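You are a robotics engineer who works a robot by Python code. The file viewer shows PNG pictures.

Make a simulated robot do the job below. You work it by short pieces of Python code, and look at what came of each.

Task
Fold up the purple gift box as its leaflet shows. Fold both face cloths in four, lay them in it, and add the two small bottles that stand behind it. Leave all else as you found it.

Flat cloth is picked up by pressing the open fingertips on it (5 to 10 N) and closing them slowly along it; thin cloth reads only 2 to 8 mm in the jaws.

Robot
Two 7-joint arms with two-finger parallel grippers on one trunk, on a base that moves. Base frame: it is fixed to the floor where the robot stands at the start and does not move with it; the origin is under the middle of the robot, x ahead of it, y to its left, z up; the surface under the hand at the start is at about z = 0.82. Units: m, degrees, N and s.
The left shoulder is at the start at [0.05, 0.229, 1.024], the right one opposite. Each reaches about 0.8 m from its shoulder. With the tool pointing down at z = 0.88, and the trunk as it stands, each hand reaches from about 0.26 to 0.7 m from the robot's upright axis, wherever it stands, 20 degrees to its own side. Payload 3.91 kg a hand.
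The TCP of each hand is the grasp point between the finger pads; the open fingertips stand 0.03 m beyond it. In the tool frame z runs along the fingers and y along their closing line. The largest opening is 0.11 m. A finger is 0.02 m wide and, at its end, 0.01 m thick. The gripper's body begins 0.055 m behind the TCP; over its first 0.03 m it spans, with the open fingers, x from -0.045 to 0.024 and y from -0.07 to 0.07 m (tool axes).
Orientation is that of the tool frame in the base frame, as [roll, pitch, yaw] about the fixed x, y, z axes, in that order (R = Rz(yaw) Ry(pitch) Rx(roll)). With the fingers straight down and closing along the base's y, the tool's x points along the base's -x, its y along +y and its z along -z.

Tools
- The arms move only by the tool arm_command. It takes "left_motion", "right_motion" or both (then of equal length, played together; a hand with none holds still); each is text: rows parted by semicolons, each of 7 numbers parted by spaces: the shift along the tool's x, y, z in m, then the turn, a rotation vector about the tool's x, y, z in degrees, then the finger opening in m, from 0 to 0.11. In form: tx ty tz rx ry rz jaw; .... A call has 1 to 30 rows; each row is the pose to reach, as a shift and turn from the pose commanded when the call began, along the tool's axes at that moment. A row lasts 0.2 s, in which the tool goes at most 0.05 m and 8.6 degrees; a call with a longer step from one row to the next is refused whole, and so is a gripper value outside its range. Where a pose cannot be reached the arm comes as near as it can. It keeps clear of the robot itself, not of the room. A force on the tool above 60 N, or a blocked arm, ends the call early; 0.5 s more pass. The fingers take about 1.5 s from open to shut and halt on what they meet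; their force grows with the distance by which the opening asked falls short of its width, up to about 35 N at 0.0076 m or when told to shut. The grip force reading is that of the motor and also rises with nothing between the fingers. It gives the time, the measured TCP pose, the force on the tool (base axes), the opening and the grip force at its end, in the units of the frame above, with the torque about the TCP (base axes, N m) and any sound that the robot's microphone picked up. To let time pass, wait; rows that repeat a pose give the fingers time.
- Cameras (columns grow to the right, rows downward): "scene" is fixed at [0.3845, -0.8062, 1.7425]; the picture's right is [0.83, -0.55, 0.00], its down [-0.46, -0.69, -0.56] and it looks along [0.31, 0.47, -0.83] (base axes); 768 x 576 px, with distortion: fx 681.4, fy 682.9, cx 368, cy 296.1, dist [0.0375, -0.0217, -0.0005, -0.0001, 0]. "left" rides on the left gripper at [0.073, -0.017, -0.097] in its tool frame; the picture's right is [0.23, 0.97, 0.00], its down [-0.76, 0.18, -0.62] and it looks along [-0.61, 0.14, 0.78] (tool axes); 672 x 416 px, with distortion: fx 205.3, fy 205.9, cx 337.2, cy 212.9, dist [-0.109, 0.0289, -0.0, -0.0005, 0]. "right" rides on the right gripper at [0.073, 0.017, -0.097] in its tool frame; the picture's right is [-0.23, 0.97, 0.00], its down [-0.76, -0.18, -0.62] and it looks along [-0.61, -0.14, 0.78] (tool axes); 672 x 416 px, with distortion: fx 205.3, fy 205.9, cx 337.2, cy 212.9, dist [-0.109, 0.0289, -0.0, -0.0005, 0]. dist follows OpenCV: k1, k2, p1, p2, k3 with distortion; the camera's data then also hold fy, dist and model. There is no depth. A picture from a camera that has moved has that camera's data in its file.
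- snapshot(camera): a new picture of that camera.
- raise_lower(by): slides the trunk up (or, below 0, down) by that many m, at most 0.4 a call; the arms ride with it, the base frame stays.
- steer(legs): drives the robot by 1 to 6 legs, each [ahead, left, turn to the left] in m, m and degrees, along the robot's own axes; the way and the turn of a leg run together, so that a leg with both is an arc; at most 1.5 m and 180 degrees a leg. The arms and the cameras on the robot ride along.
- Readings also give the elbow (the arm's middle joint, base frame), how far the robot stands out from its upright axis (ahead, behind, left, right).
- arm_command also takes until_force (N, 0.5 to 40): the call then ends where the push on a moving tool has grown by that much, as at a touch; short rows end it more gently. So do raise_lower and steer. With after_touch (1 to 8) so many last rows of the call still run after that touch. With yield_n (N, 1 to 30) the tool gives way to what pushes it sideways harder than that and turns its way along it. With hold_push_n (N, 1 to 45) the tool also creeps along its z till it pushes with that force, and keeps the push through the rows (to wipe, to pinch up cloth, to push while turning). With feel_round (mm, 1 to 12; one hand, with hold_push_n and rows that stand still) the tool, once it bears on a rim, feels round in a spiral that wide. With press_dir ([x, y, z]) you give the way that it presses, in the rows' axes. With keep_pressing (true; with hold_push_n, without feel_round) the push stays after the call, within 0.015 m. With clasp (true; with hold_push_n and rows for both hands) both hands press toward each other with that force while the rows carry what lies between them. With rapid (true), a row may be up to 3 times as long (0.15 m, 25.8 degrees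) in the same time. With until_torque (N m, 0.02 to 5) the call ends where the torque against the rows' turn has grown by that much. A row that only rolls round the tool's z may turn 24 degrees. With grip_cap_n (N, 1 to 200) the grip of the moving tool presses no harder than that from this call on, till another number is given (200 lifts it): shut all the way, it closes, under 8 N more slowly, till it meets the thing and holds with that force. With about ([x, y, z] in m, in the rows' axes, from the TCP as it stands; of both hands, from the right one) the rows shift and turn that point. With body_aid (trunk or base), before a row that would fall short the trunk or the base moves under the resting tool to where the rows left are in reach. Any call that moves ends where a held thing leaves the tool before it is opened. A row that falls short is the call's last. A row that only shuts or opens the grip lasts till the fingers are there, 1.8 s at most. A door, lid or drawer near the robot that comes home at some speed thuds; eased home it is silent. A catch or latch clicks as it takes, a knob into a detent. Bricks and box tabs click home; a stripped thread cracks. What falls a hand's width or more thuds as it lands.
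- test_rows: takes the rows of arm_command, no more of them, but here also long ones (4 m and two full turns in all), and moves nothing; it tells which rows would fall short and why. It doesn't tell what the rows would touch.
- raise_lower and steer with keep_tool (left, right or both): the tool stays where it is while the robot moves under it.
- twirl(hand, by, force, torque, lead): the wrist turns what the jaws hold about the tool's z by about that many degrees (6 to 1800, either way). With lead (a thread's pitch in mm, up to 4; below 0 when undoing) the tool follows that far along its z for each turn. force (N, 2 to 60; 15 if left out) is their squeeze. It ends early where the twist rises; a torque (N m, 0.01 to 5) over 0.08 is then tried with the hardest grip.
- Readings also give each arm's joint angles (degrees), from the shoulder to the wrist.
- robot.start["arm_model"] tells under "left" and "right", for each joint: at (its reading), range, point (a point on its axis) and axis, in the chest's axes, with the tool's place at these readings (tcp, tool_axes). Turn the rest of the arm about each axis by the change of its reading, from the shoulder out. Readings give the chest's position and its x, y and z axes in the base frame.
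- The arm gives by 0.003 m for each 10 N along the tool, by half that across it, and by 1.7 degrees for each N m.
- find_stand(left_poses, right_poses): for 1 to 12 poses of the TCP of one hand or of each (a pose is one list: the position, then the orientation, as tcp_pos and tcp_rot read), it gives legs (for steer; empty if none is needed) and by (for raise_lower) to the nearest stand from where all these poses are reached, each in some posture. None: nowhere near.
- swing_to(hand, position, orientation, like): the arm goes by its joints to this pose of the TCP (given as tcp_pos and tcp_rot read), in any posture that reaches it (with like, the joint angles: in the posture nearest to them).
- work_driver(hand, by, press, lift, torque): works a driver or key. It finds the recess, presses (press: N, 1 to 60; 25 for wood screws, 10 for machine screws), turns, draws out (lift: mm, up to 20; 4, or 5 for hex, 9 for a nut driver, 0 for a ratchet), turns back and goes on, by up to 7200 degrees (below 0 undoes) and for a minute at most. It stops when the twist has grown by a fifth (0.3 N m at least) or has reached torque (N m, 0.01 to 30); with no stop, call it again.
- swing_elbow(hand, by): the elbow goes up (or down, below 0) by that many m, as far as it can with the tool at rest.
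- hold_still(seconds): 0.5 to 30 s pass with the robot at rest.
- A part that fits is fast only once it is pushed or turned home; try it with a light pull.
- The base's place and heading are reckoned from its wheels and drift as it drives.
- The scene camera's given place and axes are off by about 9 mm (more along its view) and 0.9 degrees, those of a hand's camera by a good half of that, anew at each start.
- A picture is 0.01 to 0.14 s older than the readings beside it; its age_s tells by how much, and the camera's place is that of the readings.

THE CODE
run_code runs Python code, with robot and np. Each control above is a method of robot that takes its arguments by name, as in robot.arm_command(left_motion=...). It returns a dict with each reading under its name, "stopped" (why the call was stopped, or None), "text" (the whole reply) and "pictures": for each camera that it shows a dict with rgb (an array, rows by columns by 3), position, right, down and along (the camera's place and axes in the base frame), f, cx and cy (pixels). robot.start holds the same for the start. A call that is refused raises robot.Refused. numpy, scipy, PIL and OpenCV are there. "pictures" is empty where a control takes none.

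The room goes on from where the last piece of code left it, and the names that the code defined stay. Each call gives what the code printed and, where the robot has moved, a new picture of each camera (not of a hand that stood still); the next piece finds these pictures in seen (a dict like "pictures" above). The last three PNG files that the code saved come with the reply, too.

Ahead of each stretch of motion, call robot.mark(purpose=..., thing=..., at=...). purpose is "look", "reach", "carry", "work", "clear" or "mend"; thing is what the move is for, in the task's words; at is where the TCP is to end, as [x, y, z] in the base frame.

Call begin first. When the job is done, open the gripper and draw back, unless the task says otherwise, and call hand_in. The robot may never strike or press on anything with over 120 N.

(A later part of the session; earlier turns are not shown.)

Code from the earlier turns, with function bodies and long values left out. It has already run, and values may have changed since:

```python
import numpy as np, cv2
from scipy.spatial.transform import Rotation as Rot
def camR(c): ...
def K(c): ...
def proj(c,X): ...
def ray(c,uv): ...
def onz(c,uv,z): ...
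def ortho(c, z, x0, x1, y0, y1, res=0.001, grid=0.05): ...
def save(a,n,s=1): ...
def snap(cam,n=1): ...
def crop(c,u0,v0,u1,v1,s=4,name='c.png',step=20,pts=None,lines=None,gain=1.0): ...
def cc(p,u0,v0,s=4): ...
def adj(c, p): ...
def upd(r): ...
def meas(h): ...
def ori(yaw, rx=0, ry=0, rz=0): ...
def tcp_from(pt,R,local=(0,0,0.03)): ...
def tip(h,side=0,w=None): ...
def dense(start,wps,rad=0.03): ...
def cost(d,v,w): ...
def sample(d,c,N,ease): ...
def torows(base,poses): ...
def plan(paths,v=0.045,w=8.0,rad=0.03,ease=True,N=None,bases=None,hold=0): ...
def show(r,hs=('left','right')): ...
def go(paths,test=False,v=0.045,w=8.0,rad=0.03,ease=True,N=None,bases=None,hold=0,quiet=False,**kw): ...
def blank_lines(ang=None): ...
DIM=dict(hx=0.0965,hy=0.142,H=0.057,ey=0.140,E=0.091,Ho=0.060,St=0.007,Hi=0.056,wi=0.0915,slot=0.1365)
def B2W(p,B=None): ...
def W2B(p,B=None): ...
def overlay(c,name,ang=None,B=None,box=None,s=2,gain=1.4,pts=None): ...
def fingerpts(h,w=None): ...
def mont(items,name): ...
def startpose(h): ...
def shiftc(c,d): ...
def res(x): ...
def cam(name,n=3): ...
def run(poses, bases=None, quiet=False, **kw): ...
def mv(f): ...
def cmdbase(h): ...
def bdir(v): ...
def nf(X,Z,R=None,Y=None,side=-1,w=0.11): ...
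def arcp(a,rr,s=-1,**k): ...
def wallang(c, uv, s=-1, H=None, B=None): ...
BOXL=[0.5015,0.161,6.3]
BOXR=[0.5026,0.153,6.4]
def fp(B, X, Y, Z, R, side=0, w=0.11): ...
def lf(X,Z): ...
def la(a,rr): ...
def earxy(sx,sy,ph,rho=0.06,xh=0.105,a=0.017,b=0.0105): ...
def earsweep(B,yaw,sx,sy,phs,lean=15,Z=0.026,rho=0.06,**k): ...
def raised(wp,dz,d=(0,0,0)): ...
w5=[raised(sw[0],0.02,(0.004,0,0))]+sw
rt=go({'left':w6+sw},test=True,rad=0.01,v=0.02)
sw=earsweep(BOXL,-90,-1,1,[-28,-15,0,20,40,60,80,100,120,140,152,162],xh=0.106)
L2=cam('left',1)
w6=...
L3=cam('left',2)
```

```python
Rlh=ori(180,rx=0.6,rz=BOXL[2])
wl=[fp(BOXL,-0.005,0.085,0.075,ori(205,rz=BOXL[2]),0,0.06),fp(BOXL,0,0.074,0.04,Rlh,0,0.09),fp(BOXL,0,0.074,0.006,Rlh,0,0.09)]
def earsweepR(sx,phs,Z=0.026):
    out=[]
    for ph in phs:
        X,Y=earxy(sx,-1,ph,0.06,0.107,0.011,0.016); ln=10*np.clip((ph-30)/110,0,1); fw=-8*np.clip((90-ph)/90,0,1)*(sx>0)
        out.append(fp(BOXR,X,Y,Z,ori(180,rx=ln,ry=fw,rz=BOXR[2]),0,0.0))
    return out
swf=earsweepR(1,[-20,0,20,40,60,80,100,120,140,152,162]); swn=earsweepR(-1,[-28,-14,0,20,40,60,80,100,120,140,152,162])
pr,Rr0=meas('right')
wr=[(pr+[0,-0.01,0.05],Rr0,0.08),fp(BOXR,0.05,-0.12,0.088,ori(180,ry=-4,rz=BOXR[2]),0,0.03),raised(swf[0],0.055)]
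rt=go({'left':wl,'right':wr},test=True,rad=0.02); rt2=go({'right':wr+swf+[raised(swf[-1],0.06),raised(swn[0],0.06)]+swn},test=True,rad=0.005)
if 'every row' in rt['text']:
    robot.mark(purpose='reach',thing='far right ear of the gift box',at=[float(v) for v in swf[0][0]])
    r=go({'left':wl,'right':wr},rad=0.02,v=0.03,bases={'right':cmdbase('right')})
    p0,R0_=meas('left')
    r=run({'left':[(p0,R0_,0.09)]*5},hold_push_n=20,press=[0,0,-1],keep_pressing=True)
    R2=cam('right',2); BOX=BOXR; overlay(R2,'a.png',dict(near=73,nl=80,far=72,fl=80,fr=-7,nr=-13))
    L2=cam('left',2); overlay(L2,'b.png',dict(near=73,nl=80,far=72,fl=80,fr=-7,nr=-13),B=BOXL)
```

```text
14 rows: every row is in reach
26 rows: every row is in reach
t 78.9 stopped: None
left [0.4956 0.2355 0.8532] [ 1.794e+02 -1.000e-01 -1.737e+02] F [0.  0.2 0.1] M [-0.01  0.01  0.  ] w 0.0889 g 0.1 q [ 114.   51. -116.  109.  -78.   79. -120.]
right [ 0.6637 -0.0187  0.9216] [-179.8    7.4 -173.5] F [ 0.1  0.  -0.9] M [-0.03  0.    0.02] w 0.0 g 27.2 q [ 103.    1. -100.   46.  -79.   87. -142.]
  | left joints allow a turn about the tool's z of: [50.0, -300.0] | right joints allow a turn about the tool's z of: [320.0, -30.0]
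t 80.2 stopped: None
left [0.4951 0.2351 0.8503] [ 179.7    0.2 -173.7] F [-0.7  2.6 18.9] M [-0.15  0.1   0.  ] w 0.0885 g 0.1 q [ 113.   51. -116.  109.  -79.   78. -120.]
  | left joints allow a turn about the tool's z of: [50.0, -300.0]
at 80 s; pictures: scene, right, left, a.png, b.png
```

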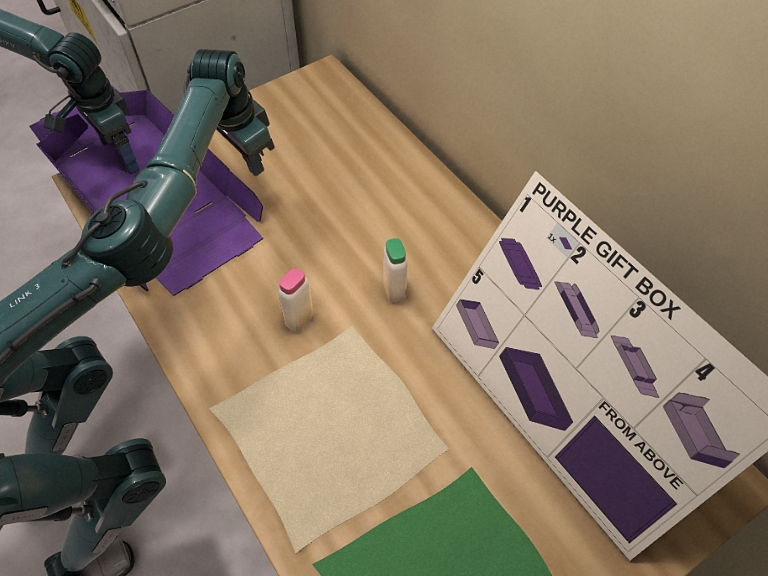

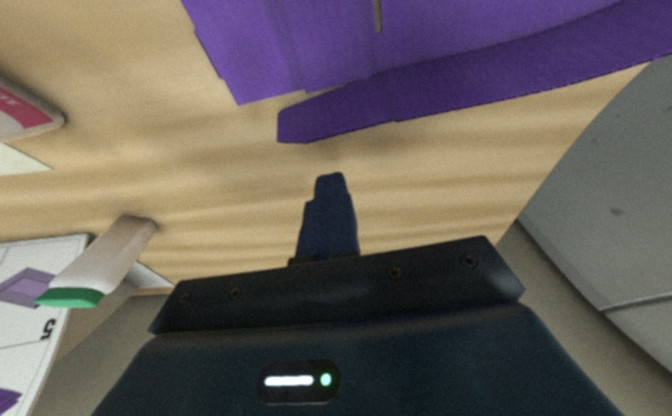

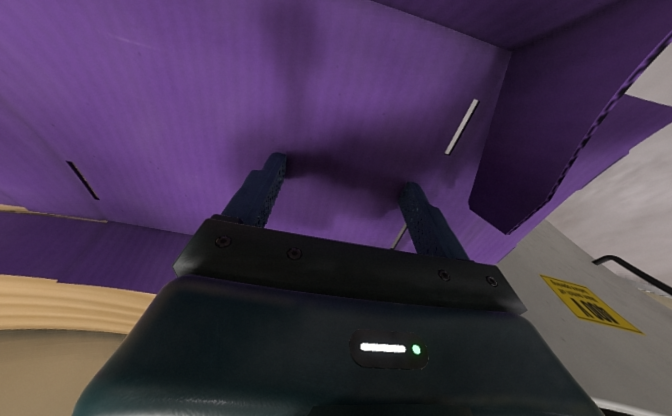

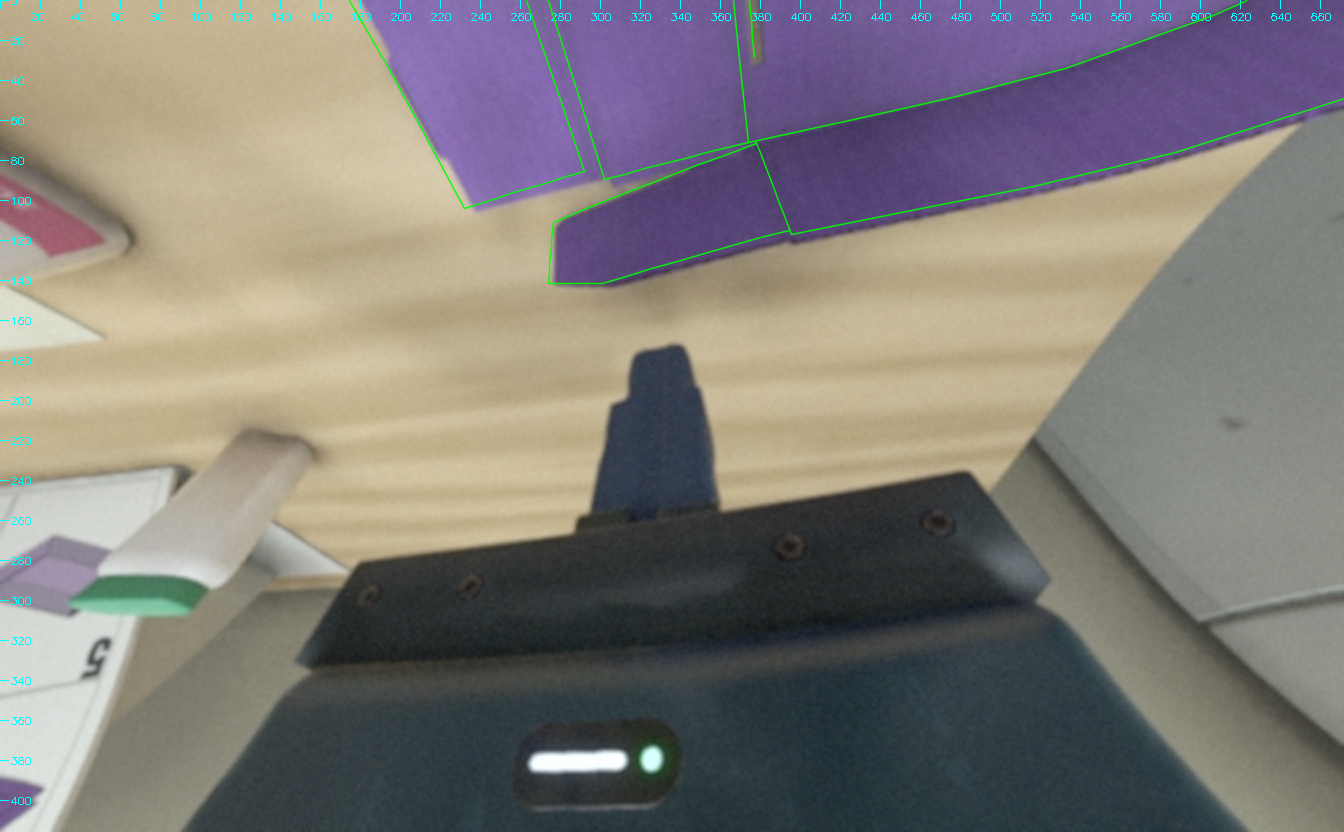

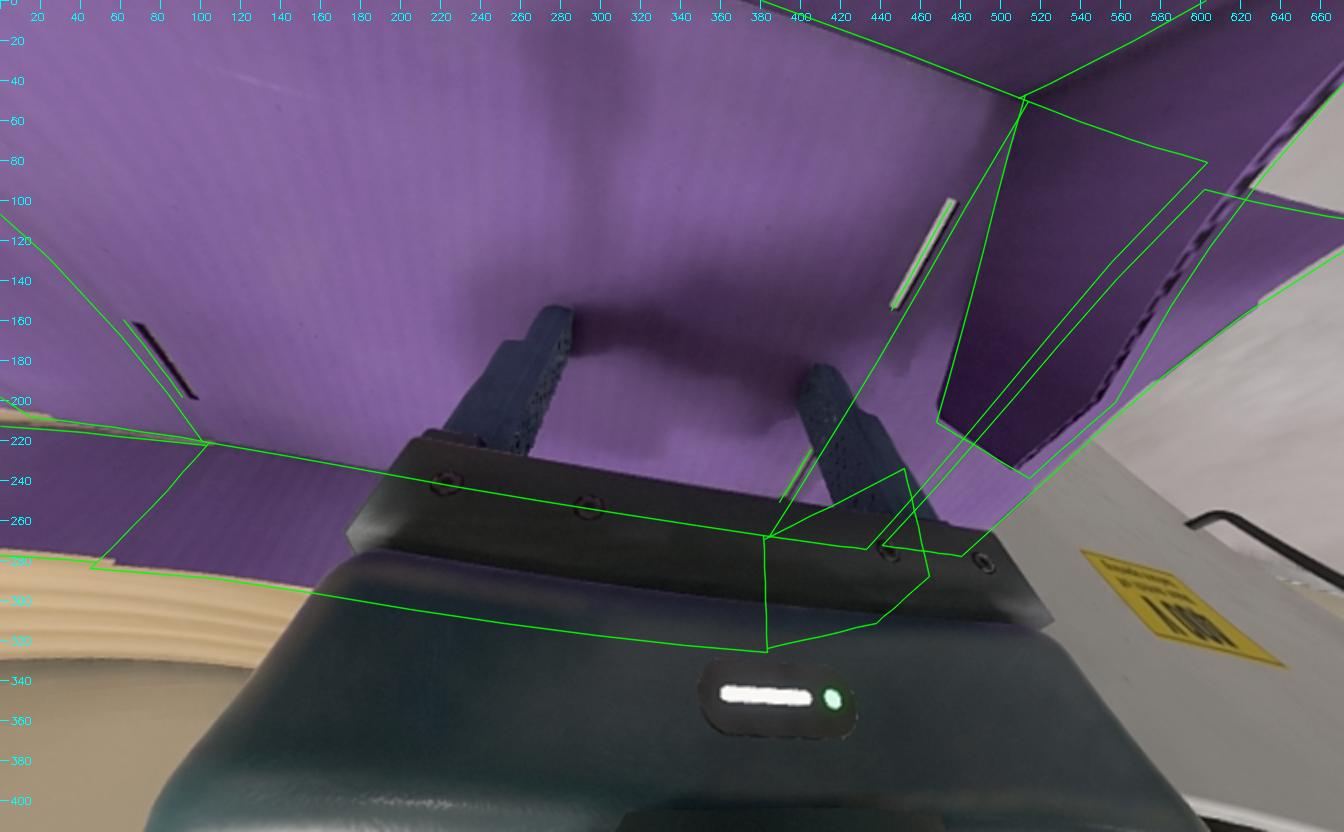

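```python
R_bot=R2
BOXR=[0.503,0.155,6.4]; BOX=BOXR
swf=earsweepR(1,[-18,0,20,40,60,80,100,120,140,152,161]); swn=earsweepR(-1,[-27,-14,0,20,40,60,80,100,120,140,152,161])
robot.mark(purpose='work',thing='far right ear of the gift box',at=[float(v) for v in swf[-1][0]])
r=go({'right':[raised(swf[0],0.015)]+swf},rad=0.006,v=0.022)
Ra=cam('right',1); overlay(Ra,'a.png',dict(near=73,nl=80,far=70,fl=80,fr=157,nr=-13))
Rq=ori(180,rx=8,rz=BOXR[2])
w6=[fp(BOXR,0.052,-0.097,0.06,Rq,0,0.0),fp(BOXR,0.02,-0.11,0.092,Rq,0,0.0),raised(swn[0],0.06,(0.008,0,0)),raised(swn[0],0.01)]
robot.mark(purpose='reach',thing='near right ear of the gift box',at=[float(v) for v in swn[0][0]])
r=go({'right':w6},rad=0.012,v=0.035)
robot.mark(purpose='work',thing='near right ear of the gift box',at=[float(v) for v in swn[-1][0]])
r=go({'right':swn},rad=0.006,v=0.022)
Rb=cam('right',1); overlay(Rb,'b.png',dict(near=73,nl=80,far=70,fl=80,fr=80,nr=157))
```

```text
t 83.1 stopped: None
right [0.5836 0.0712 0.8752] [ 1.703e+02 -1.000e-01 -1.736e+02] F [-0.6  0.3  0.5] M [-0.11 -0.02  0.  ] w 0.0 g 27.6 q [  98.   -1.  -97.   59.  -74.   81. -128.]
  | right joints allow a turn about the tool's z of: [320.0, -40.0]
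t 86.3 stopped: None
right [ 0.3748 -0.0448  0.8843] [ 179.8    0.2 -173.6] F [-0.2 -0.1  0. ] M [-0.01 -0.03  0.  ] w 0.0 g 27.4 q [110.  25. -99. 123. -75.  80. -91.]
  | right joints allow a turn about the tool's z of: [320.0, -80.0]
t 88.9 stopped: None
right [0.4428 0.0553 0.8742] [ 1.701e+02 -1.000e-01 -1.734e+02] F [0.2 0.  0.3] M [-0.08 -0.04 -0.01] w 0.0 g 27.3 q [ 104.   12.  -98.  100.  -76.   73. -101.]
  | right joints allow a turn about the tool's z of: [320.0, -70.0]
at 89 s; pictures: scene, right, a.png, b.png
```

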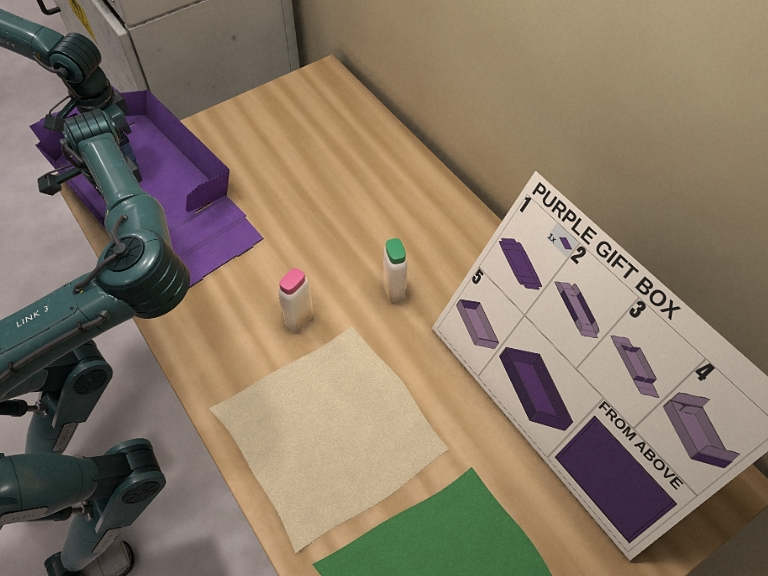

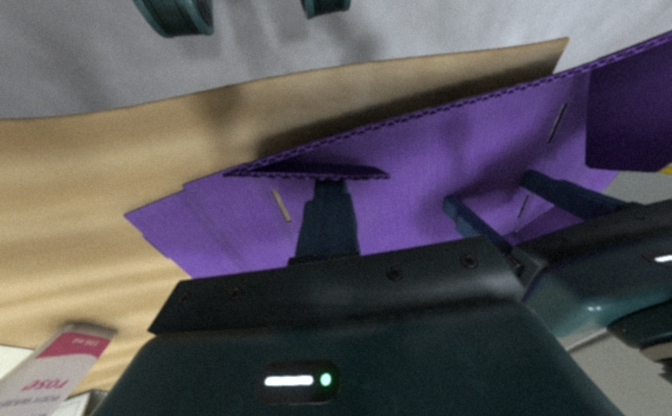

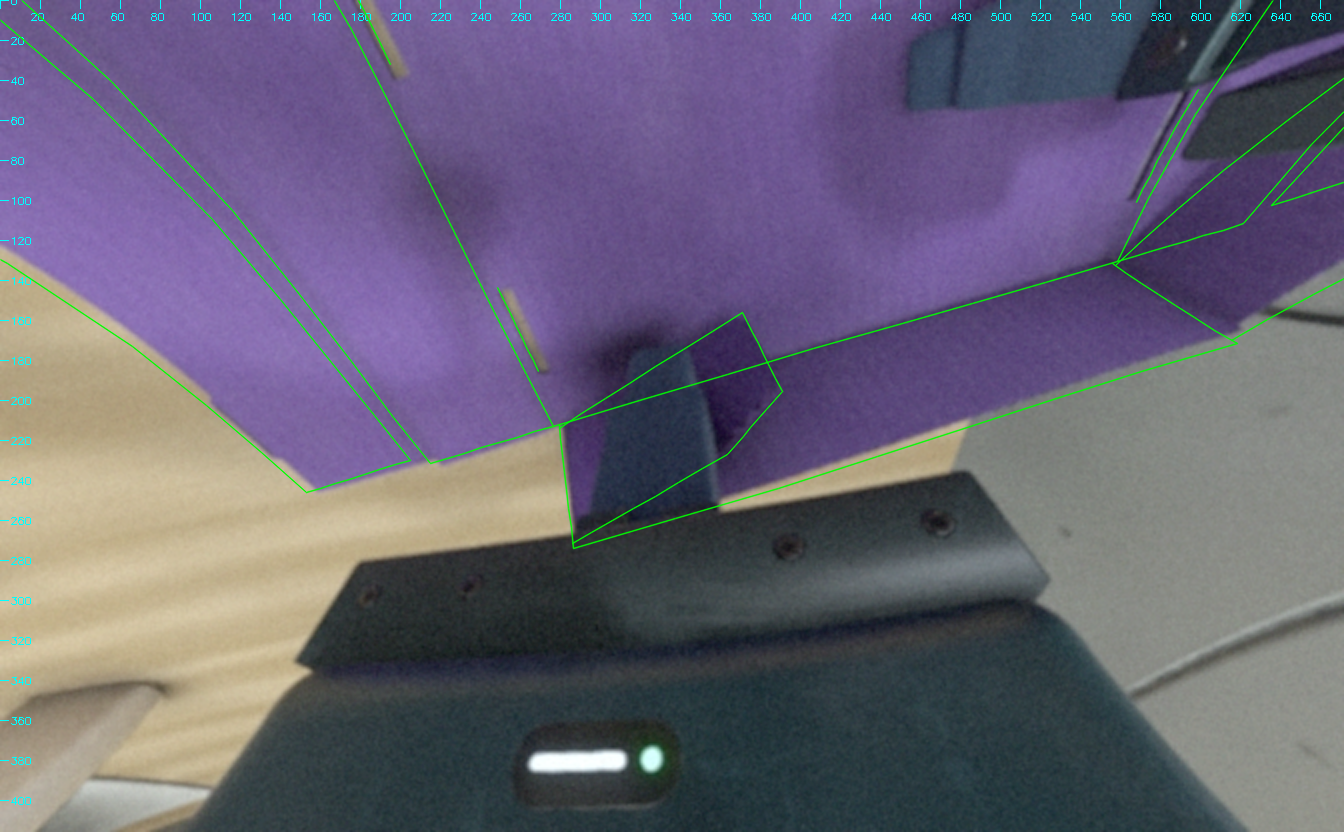

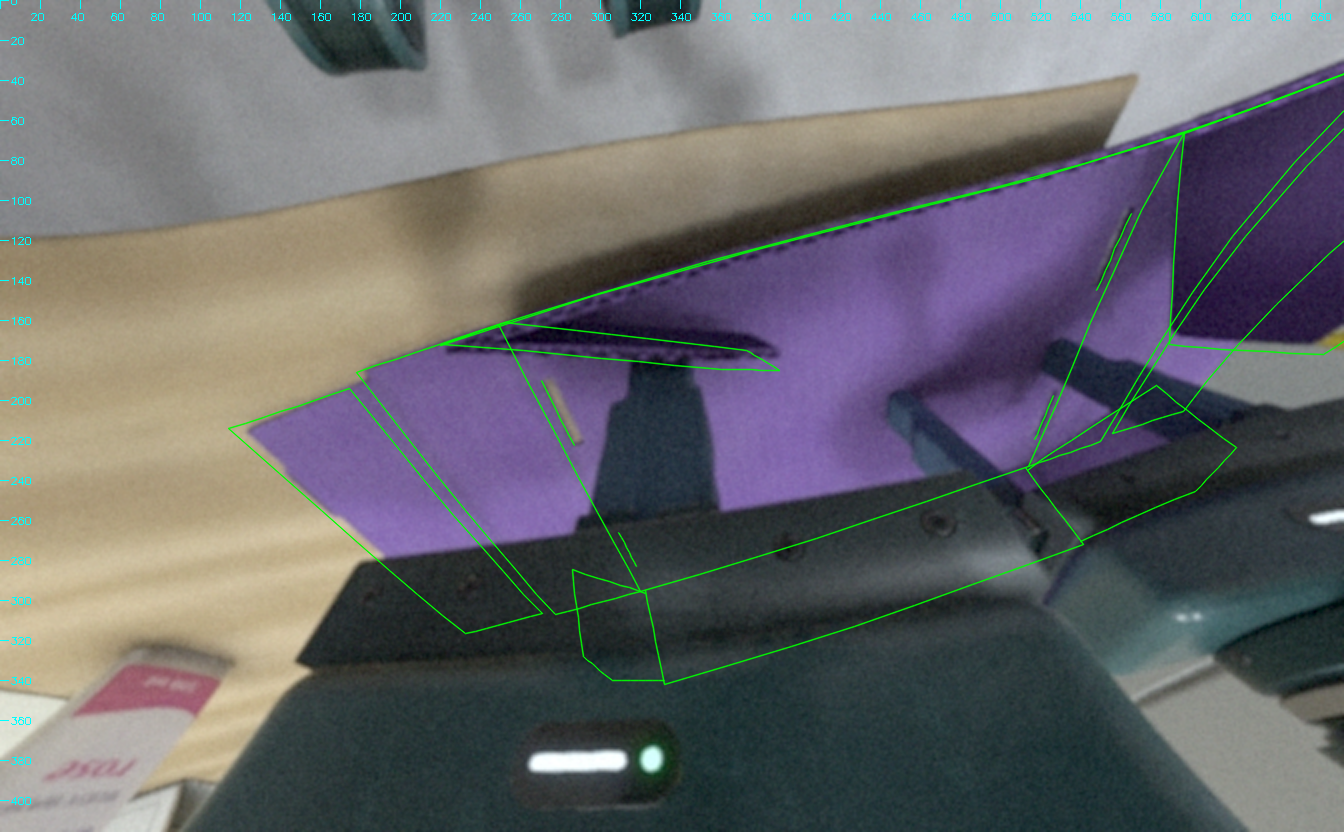

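```python
def tri(obs):
    A=np.zeros((3,3)); b=np.zeros(3)
    for c,uv in obs:
        d=ray(c,[uv])[0]; M=np.eye(3)-np.outer(d,d); A+=M; b+=M@c['position']
    X=np.linalg.solve(A,b); return X,[np.round(proj(c,X)[0]-uv,1) for c,uv in obs]
S1=cam('scene',4)
print(tri([(S1,(395.3,248.5)),(R_bot,(68,301))]))
for z in(0.93,0.94): print(z,onz(S1,[(292,278.5),(395.3,248.5)],z).round(4))
save(np.hstack([ortho(S1,0.935,0.53,0.82,-0.36,-0.2,0.0004,grid=0.02),ortho(S1,0.818,0.53,0.82,-0.36,-0.2,0.0004,grid=0.02),ortho(R_bot,0.817,0.53,0.82,-0.36,-0.2,0.0004,grid=0.02)]),'o1.png')
crop(S1,260,220,430,350,7,'a.png')
```

```text
(array([ 0.74788796, -0.3068559 ,  0.9302271 ]), [array([-0.4,  0.7]), array([0.9, 1. ])])
0.93 [[ 0.5938 -0.2658  0.93  ]
 [ 0.7493 -0.3059  0.93  ]]
0.94 [[ 0.5911 -0.2725  0.94  ]
 [ 0.7448 -0.3121  0.94  ]]
at 89 s; pictures: o1.png, a.png
```

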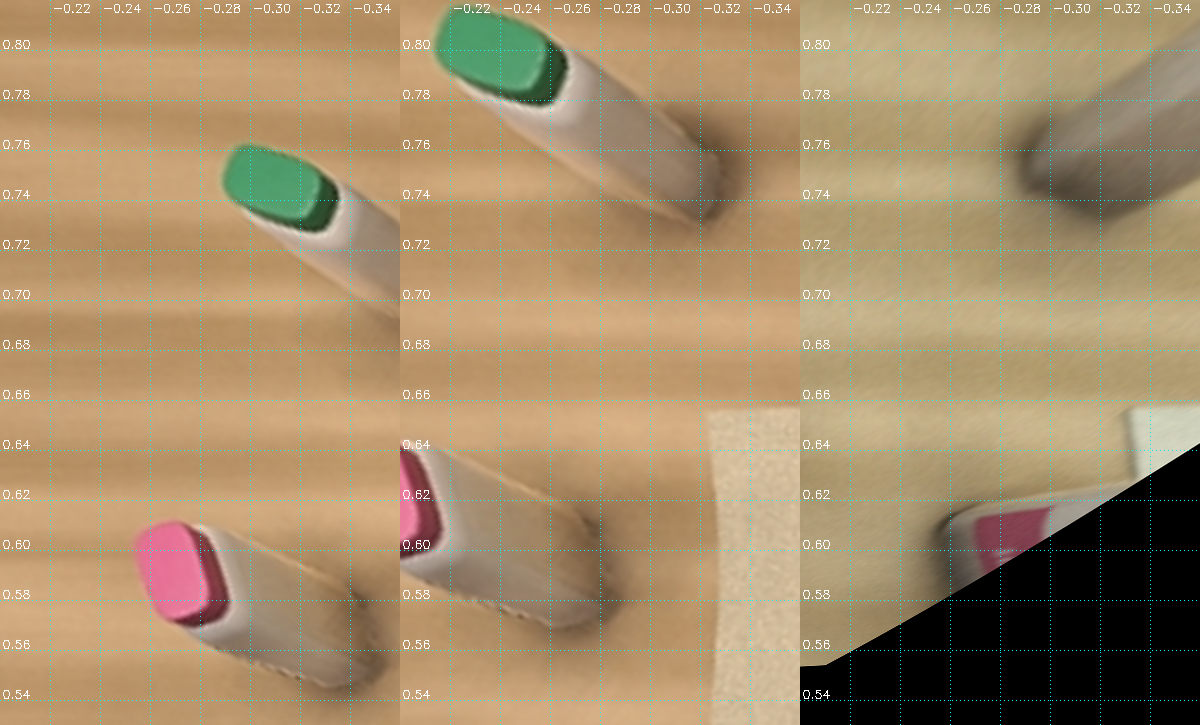

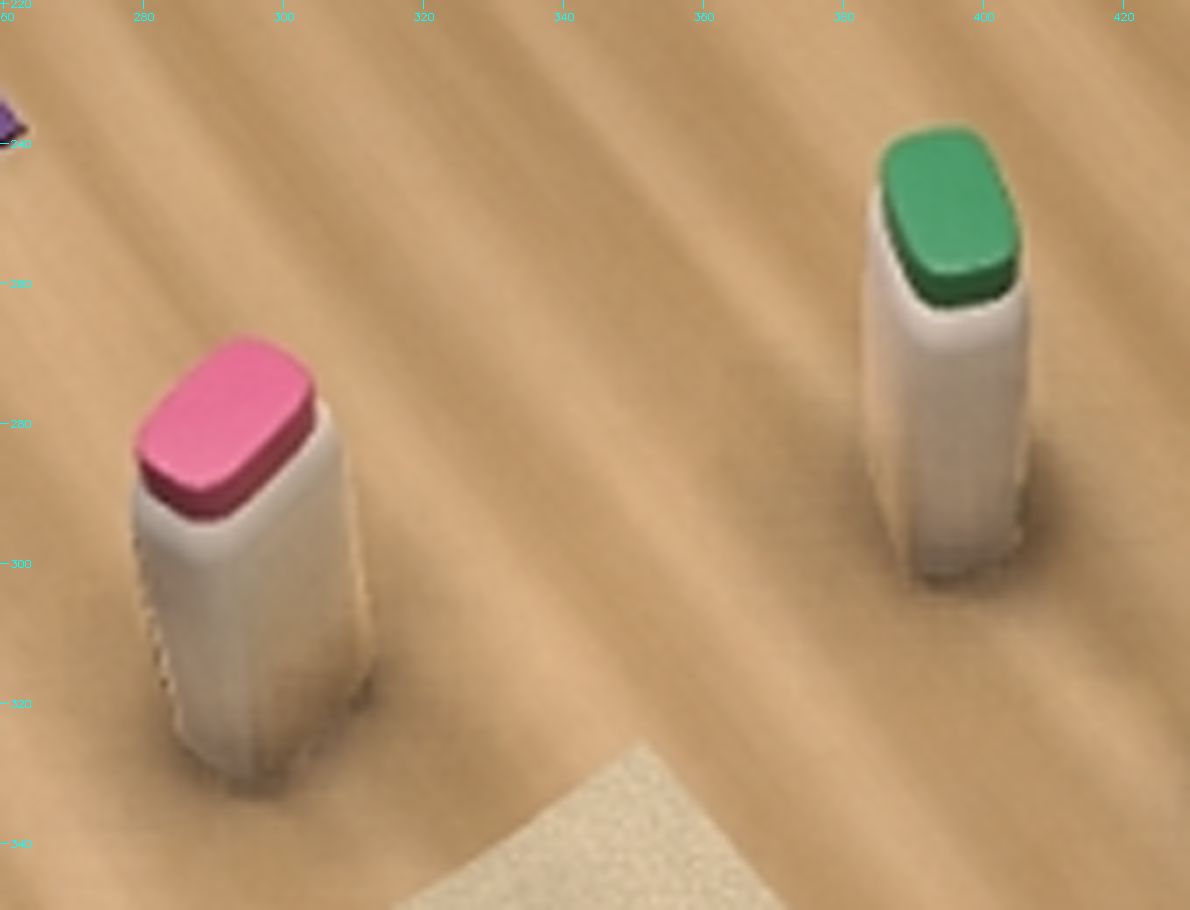

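```python
BOXR=[0.503,0.157,6.4]; BOX=BOXR
def ep(B,sy,X,s,Z,tau,w,ref=0):
    # end-wall pose: s outward from the end crease, tau = lean of the hand outward; ref 0: middle of tips, 1: inner finger's pad edge, -1: outer finger's pad edge
    R=ori(180,rx=-sy*tau,rz=B[2]); side=-sy*ref
    return fp(B,X,sy*(DIM['hy']+s),Z,R,side,w)
XE=-0.035
wr=[fp(BOXR,-0.055,-0.097,0.06,ori(180,rx=10,rz=BOXR[2]),0,0.0),ep(BOXR,-1,XE,-0.035,0.10,14,0),ep(BOXR,-1,XE,0.06,0.095,30,0),ep(BOXR,-1,XE,0.14,0.045,40,0),ep(BOXR,-1,XE,0.138,0.0065,40,0)]
print(wr[-1][1].apply([0,0,1]))
rt=go({'right':wr+[ep(BOXR,-1,XE,0.11,0.0065,40,0)]},test=True,rad=0.015,v=0.03)
if 'every row' in rt['text']:
    robot.mark(purpose='reach',thing='right end wall of the gift box',at=[float(v) for v in wr[-1][0]])
    r=go({'right':wr},rad=0.015,v=0.03)
    Rb=cam('right',2); overlay(Rb,'b.png',dict(near=73,nl=80,far=72,fl=80,fr=80,nr=80))
    S1=cam('scene',3); overlay(S1,'a.png',dict(near=73,nl=80,far=72,fl=80,fr=80,nr=80),box=(20,70,340,350),s=4)
```

```text
[-0.07165085  0.63878171 -0.76604444]
13 rows: every row is in reach
t 91.9 stopped: None
right [ 0.5014 -0.1436  0.8491] [ 1.399e+02  1.000e-01 -1.736e+02] F [-0.1  2.   1.9] M [-0.4  -0.05  0.01] w 0.0 g 27.5 q [  83.   56.  -87.  103.  -62.   63. -147.]
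  | right joints allow a turn about the tool's z of: [350.0, -30.0]
at 92 s; pictures: scene, right, b.png, a.png
```

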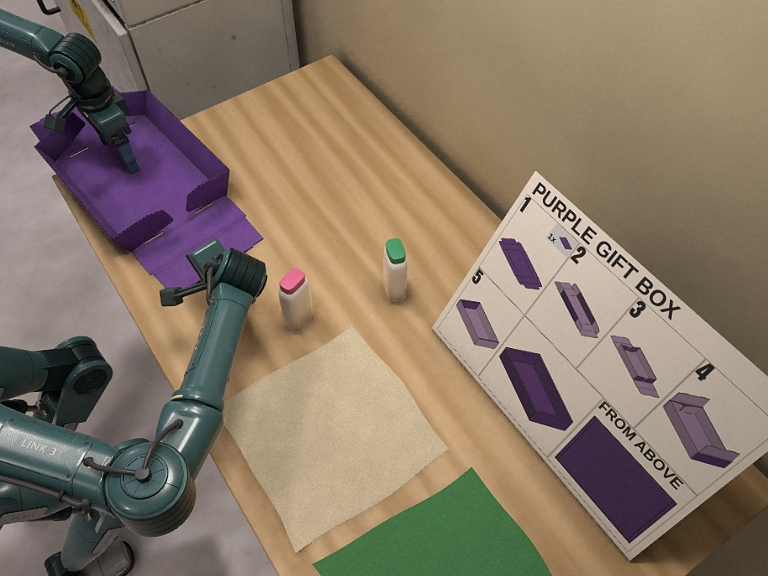

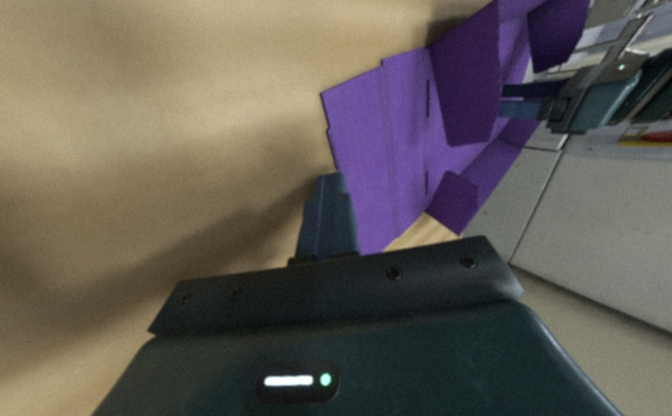

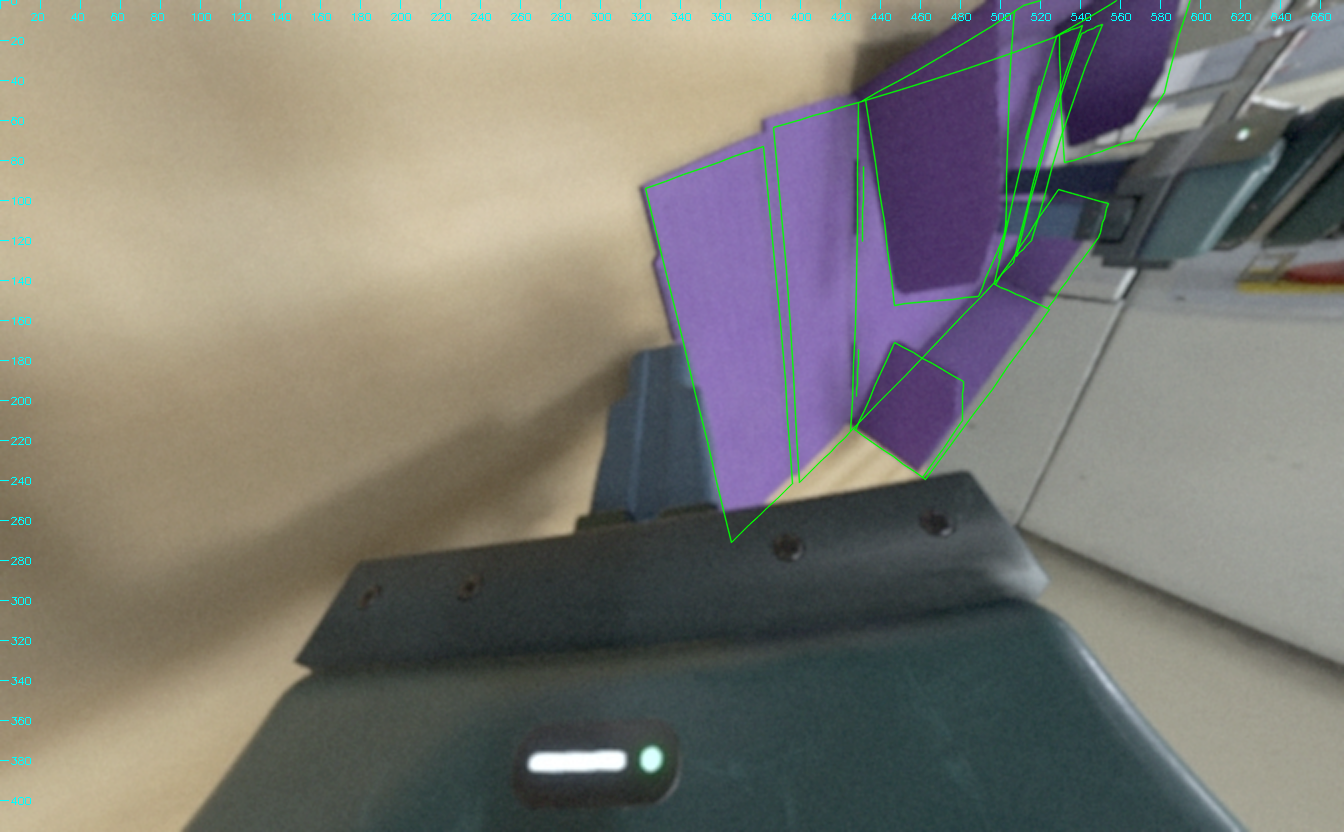

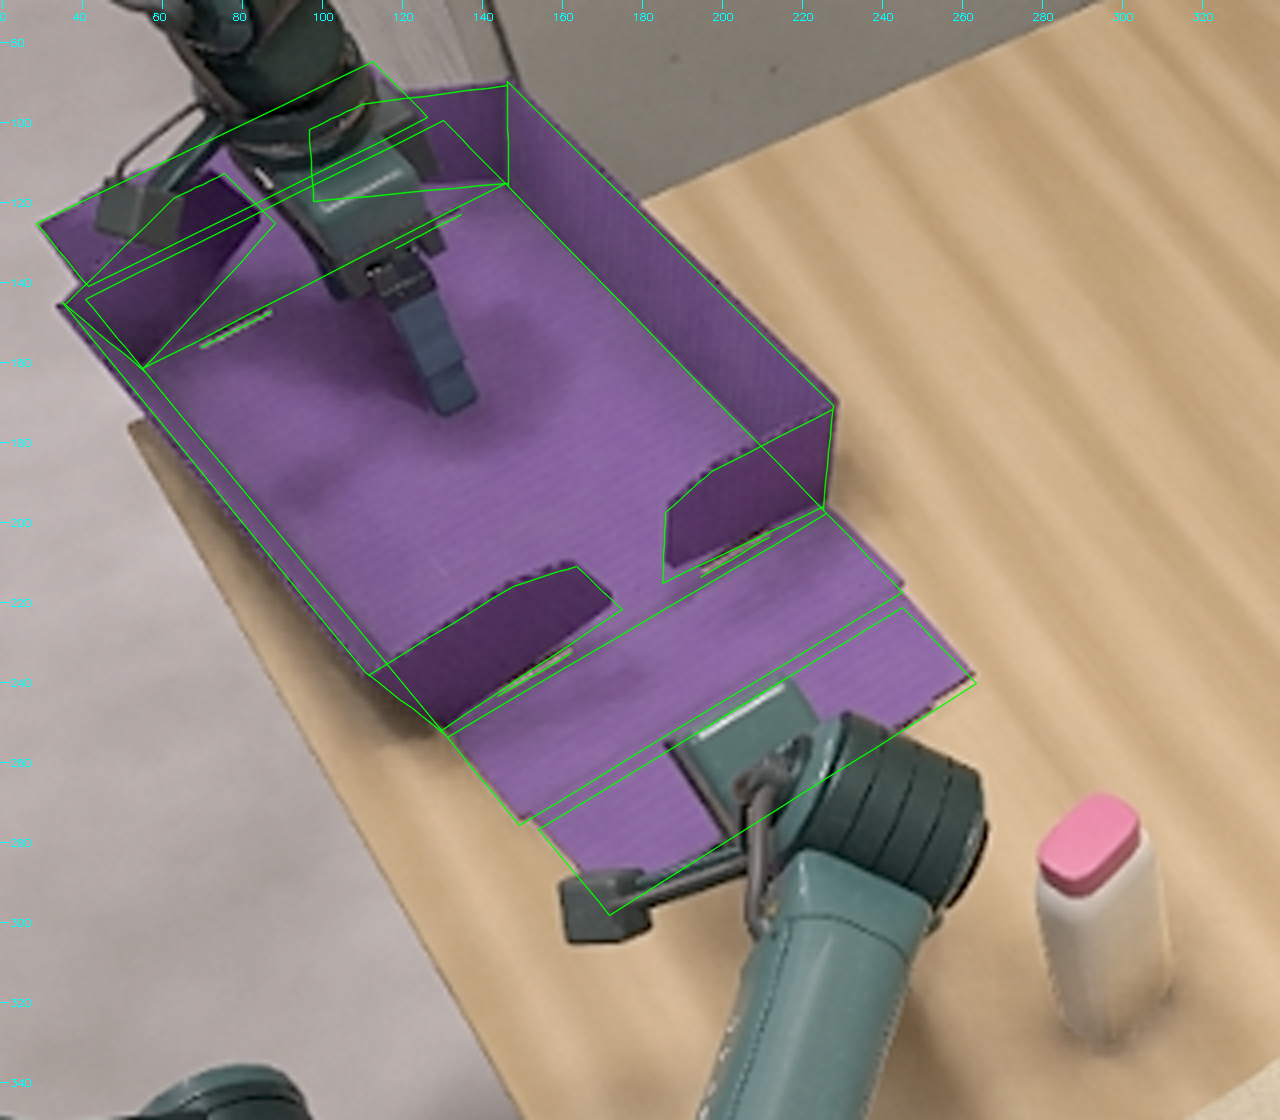

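```python
pl0,Rl0=meas('left'); PIV=np.array([0.5,0.2645,0.8175])
def rock(a,base=None,dz=0):
    p,R=base or (pl0,Rl0); Q=Rot.from_euler('x',-a,degrees=True)
    return (PIV+Q.apply(p-PIV)+[0,0,dz],Q*R,0.09)
rows=[rock(a,dz=0.002) for a in(1,3,5,6.8,7.8,7.8)]
robot.mark(purpose='work',thing='right end wall of the gift box',at=[float(v) for v in rows[-1][0]])
r=run({'left':rows},hold_push_n=12,press=[0,0,-1],keep_pressing=True)
Rb=cam('right',2)
def overlay2(c,name,ang,tilt,B=None,box=None,s=2,gain=1.4,pts=None):
    Q=Rot.from_euler('x',-tilt,degrees=True)
    ls=[proj(c,PIV+Q.apply(B2W(np.vstack([np.linspace(a,b,8) for a,b in zip(l[:-1],l[1:])]),B)-PIV)) for l in blank_lines(ang)]
    h,w=c['rgb'].shape[:2]; crop(c,*(box or (0,0,w,h)),s=s,name=name,lines=ls,gain=gain,pts=pts)
ANG=dict(near=73,nl=80,far=72,fl=80,fr=80,nr=80)
overlay2(Rb,'b.png',ANG,7,B=[0.5,0.154,6.4])
```

```text
t 93.3 stopped: None
left [0.495  0.2386 0.8538] [-173.5   -0.4 -173.9] F [-1.1 -2.  13.4] M [0.4  0.19 0.09] w 0.0887 g 0.0 q [ 112.   56. -114.  109.  -76.   75. -125.]
  | left joints allow a turn about the tool's z of: [40.0, -300.0]
at 93 s; pictures: scene, left, b.png
```

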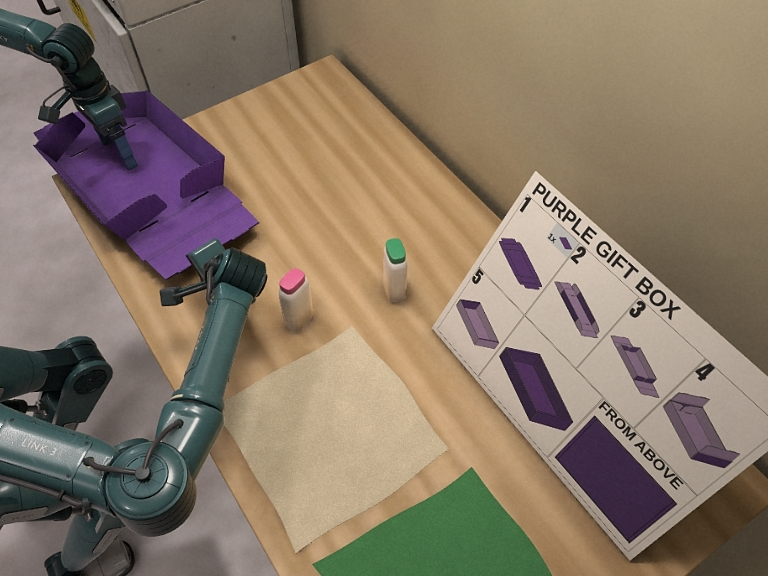

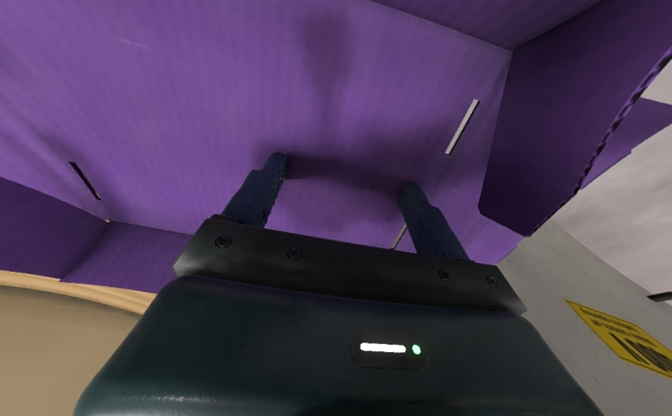

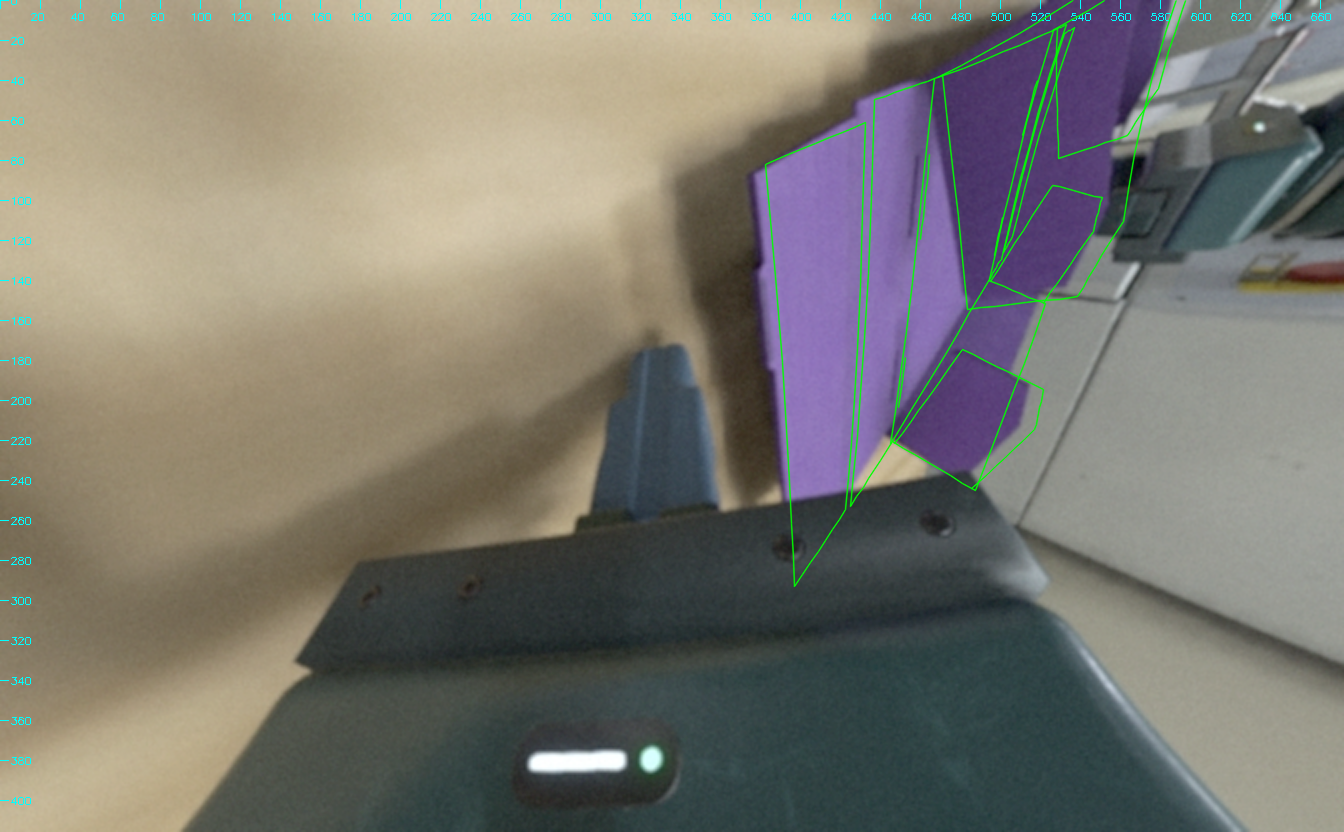

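```python
BOXR=[0.501,0.155,6.4]; BOX=BOXR; XE=-0.018
w1=[ep(BOXR,-1,XE,0.111,0.007,40,0)]
robot.mark(purpose='work',thing='right end wall of the gift box',at=[float(v) for v in w1[-1][0]])
r=go({'right':w1},v=0.012)
p0,R0_=meas('left')
rows=[rock(a,dz=-0.0) for a in(5.5,3,0.5,-1.2,-1.8,-1.8,-1.8)]
r=run({'left':rows},hold_push_n=26,press=[0,0,-1],keep_pressing=True)
Rb=cam('right',2); overlay(Rb,'a.png',dict(ANG,R=14))
def epC(B,sy,X,pol,rr,tau,w):
    s=rr*np.cos(np.radians(pol))+0.009*np.cos(np.radians(tau)); Z=rr*np.sin(np.radians(pol))-0.009*np.sin(np.radians(tau))
    return ep(B,sy,X,s,Z,tau,w,1)
wA=[epC(BOXR,-1,XE,*v) for v in((18,0.104,39,0),(30,0.103,36,0.006),(42,0.102,33,0.014),(54,0.101,30,0.022),(66,0.10,28,0.03),(78,0.099,26,0.037),(90,0.099,25,0.041),(101,0.099,25,0.041))]
go({'right':wA},test=True,rad=0.004,v=0.015)
```

```text
t 95.0 stopped: None
right [ 0.5126 -0.117   0.8486] [ 1.399e+02  1.000e-01 -1.736e+02] F [-0.3  2.   1.8] M [-0.38 -0.07 -0.02] w 0.0 g 27.6 q [  84.   51.  -87.  101.  -63.   62. -144.]
  | right joints allow a turn about the tool's z of: [350.0, -30.0]
t 96.6 stopped: None
left [0.4953 0.2347 0.8501] [ 179.6    0.2 -173.7] F [-2.9  5.9 26.5] M [-0.43  0.14 -0.02] w 0.0887 g 0.0 q [ 112.   51. -116.  109.  -80.   79. -120.]
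  | left joints allow a turn about the tool's z of: [50.0, -290.0]
12 rows: every row is in reach
at 97 s; pictures: scene, right, left, a.png
```

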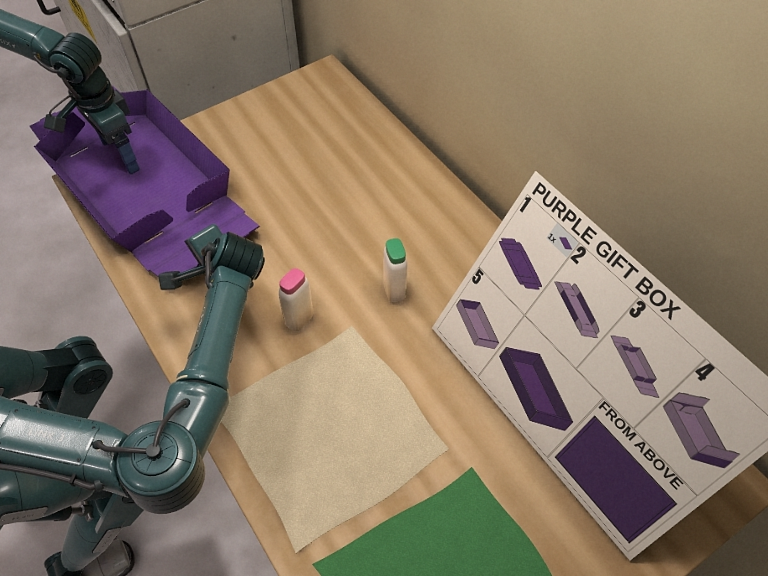

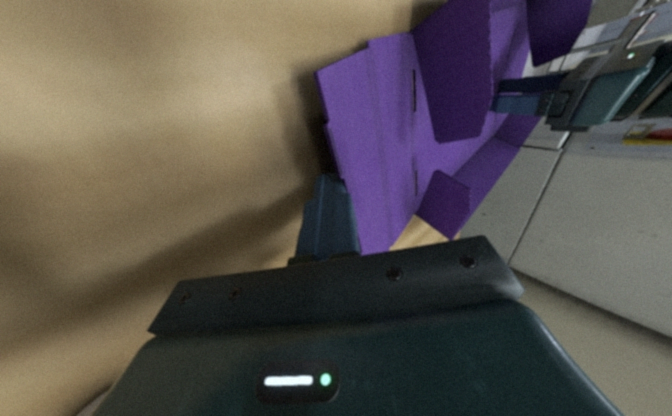

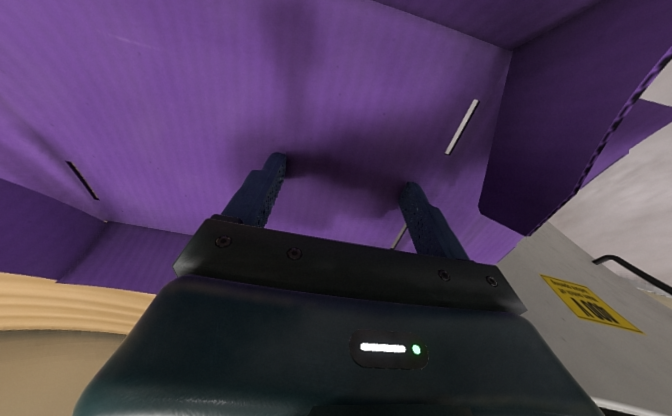

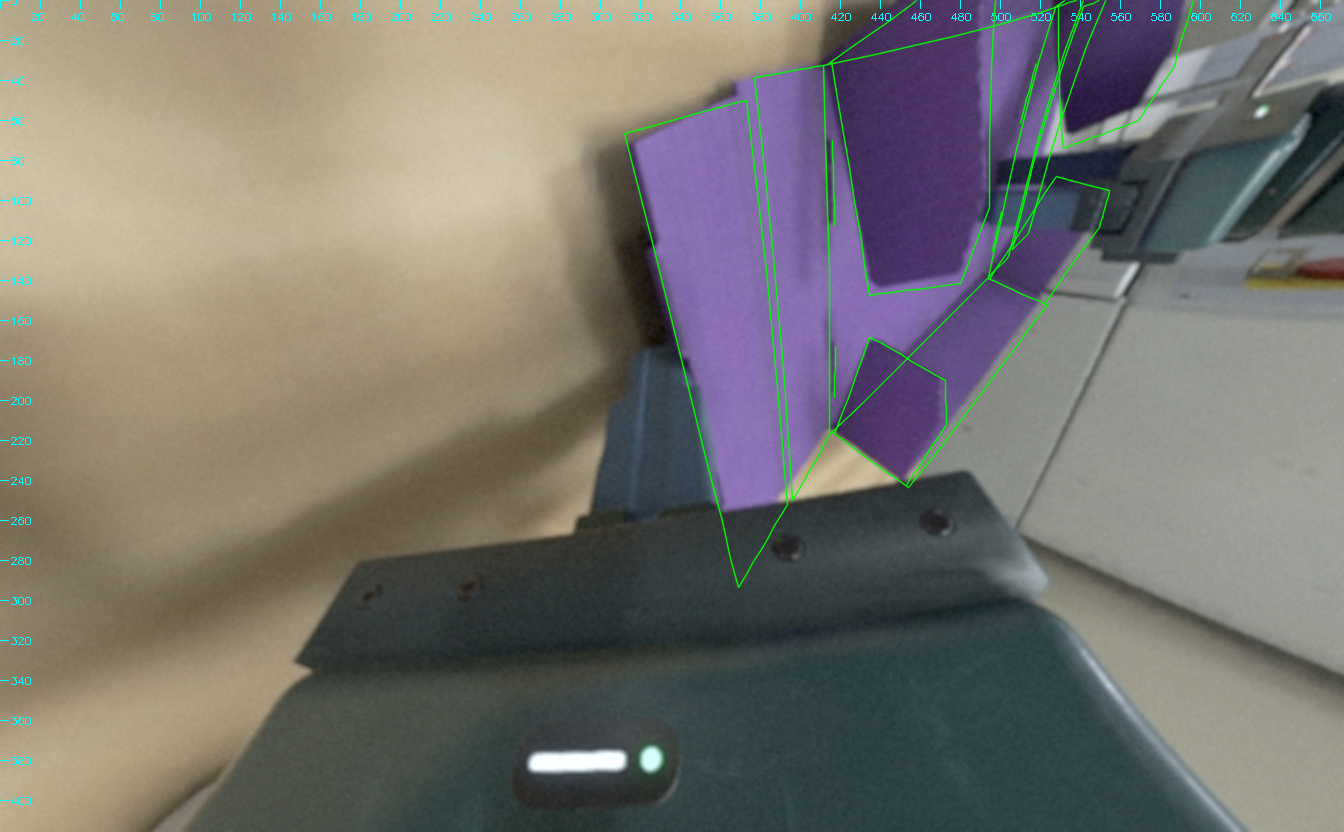

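```python
wA=[epC(BOXR,-1,XE,*v) for v in((18,0.101,39,0),(30,0.097,36,0.006),(42,0.094,33,0.014),(54,0.092,30,0.022),(66,0.091,28,0.03),(80,0.091,26,0.036))]
robot.mark(purpose='work',thing='right end wall of the gift box',at=[float(v) for v in wA[-1][0]])
r=go({'right':wA},rad=0.004,v=0.014); show(r,('left',))
Rb=cam('right',2); overlay(Rb,'a.png',dict(ANG,R=65,Ri=40))
S1=cam('scene',2); overlay(S1,'b.png',dict(ANG,R=65,Ri=40),box=(20,70,340,350),s=4)
```

```text
t 99.0 stopped: None
right [ 0.5055 -0.0403  0.9245] [ 1.541e+02 -1.000e-01 -1.736e+02] F [ 0.8 -0.2  0.9] M [-0.28 -0.03 -0.02] w 0.0346 g 0.0 q [  99.   34.  -89.   99.  -68.   73. -123.]
  | right joints allow a turn about the tool's z of: [330.0, -50.0]
t 99.0 stopped: None
left [0.4955 0.2345 0.8501] [ 179.6    0.2 -173.7] F [-2.3  5.4 26. ] M [-0.43  0.13 -0.03] w 0.0885 g 0.0 q [ 112.   51. -116.  109.  -80.   79. -120.]
  | right joints allow a turn about the tool's z of: [330.0, -50.0]
at 99 s; pictures: scene, right, a.png, b.png
```

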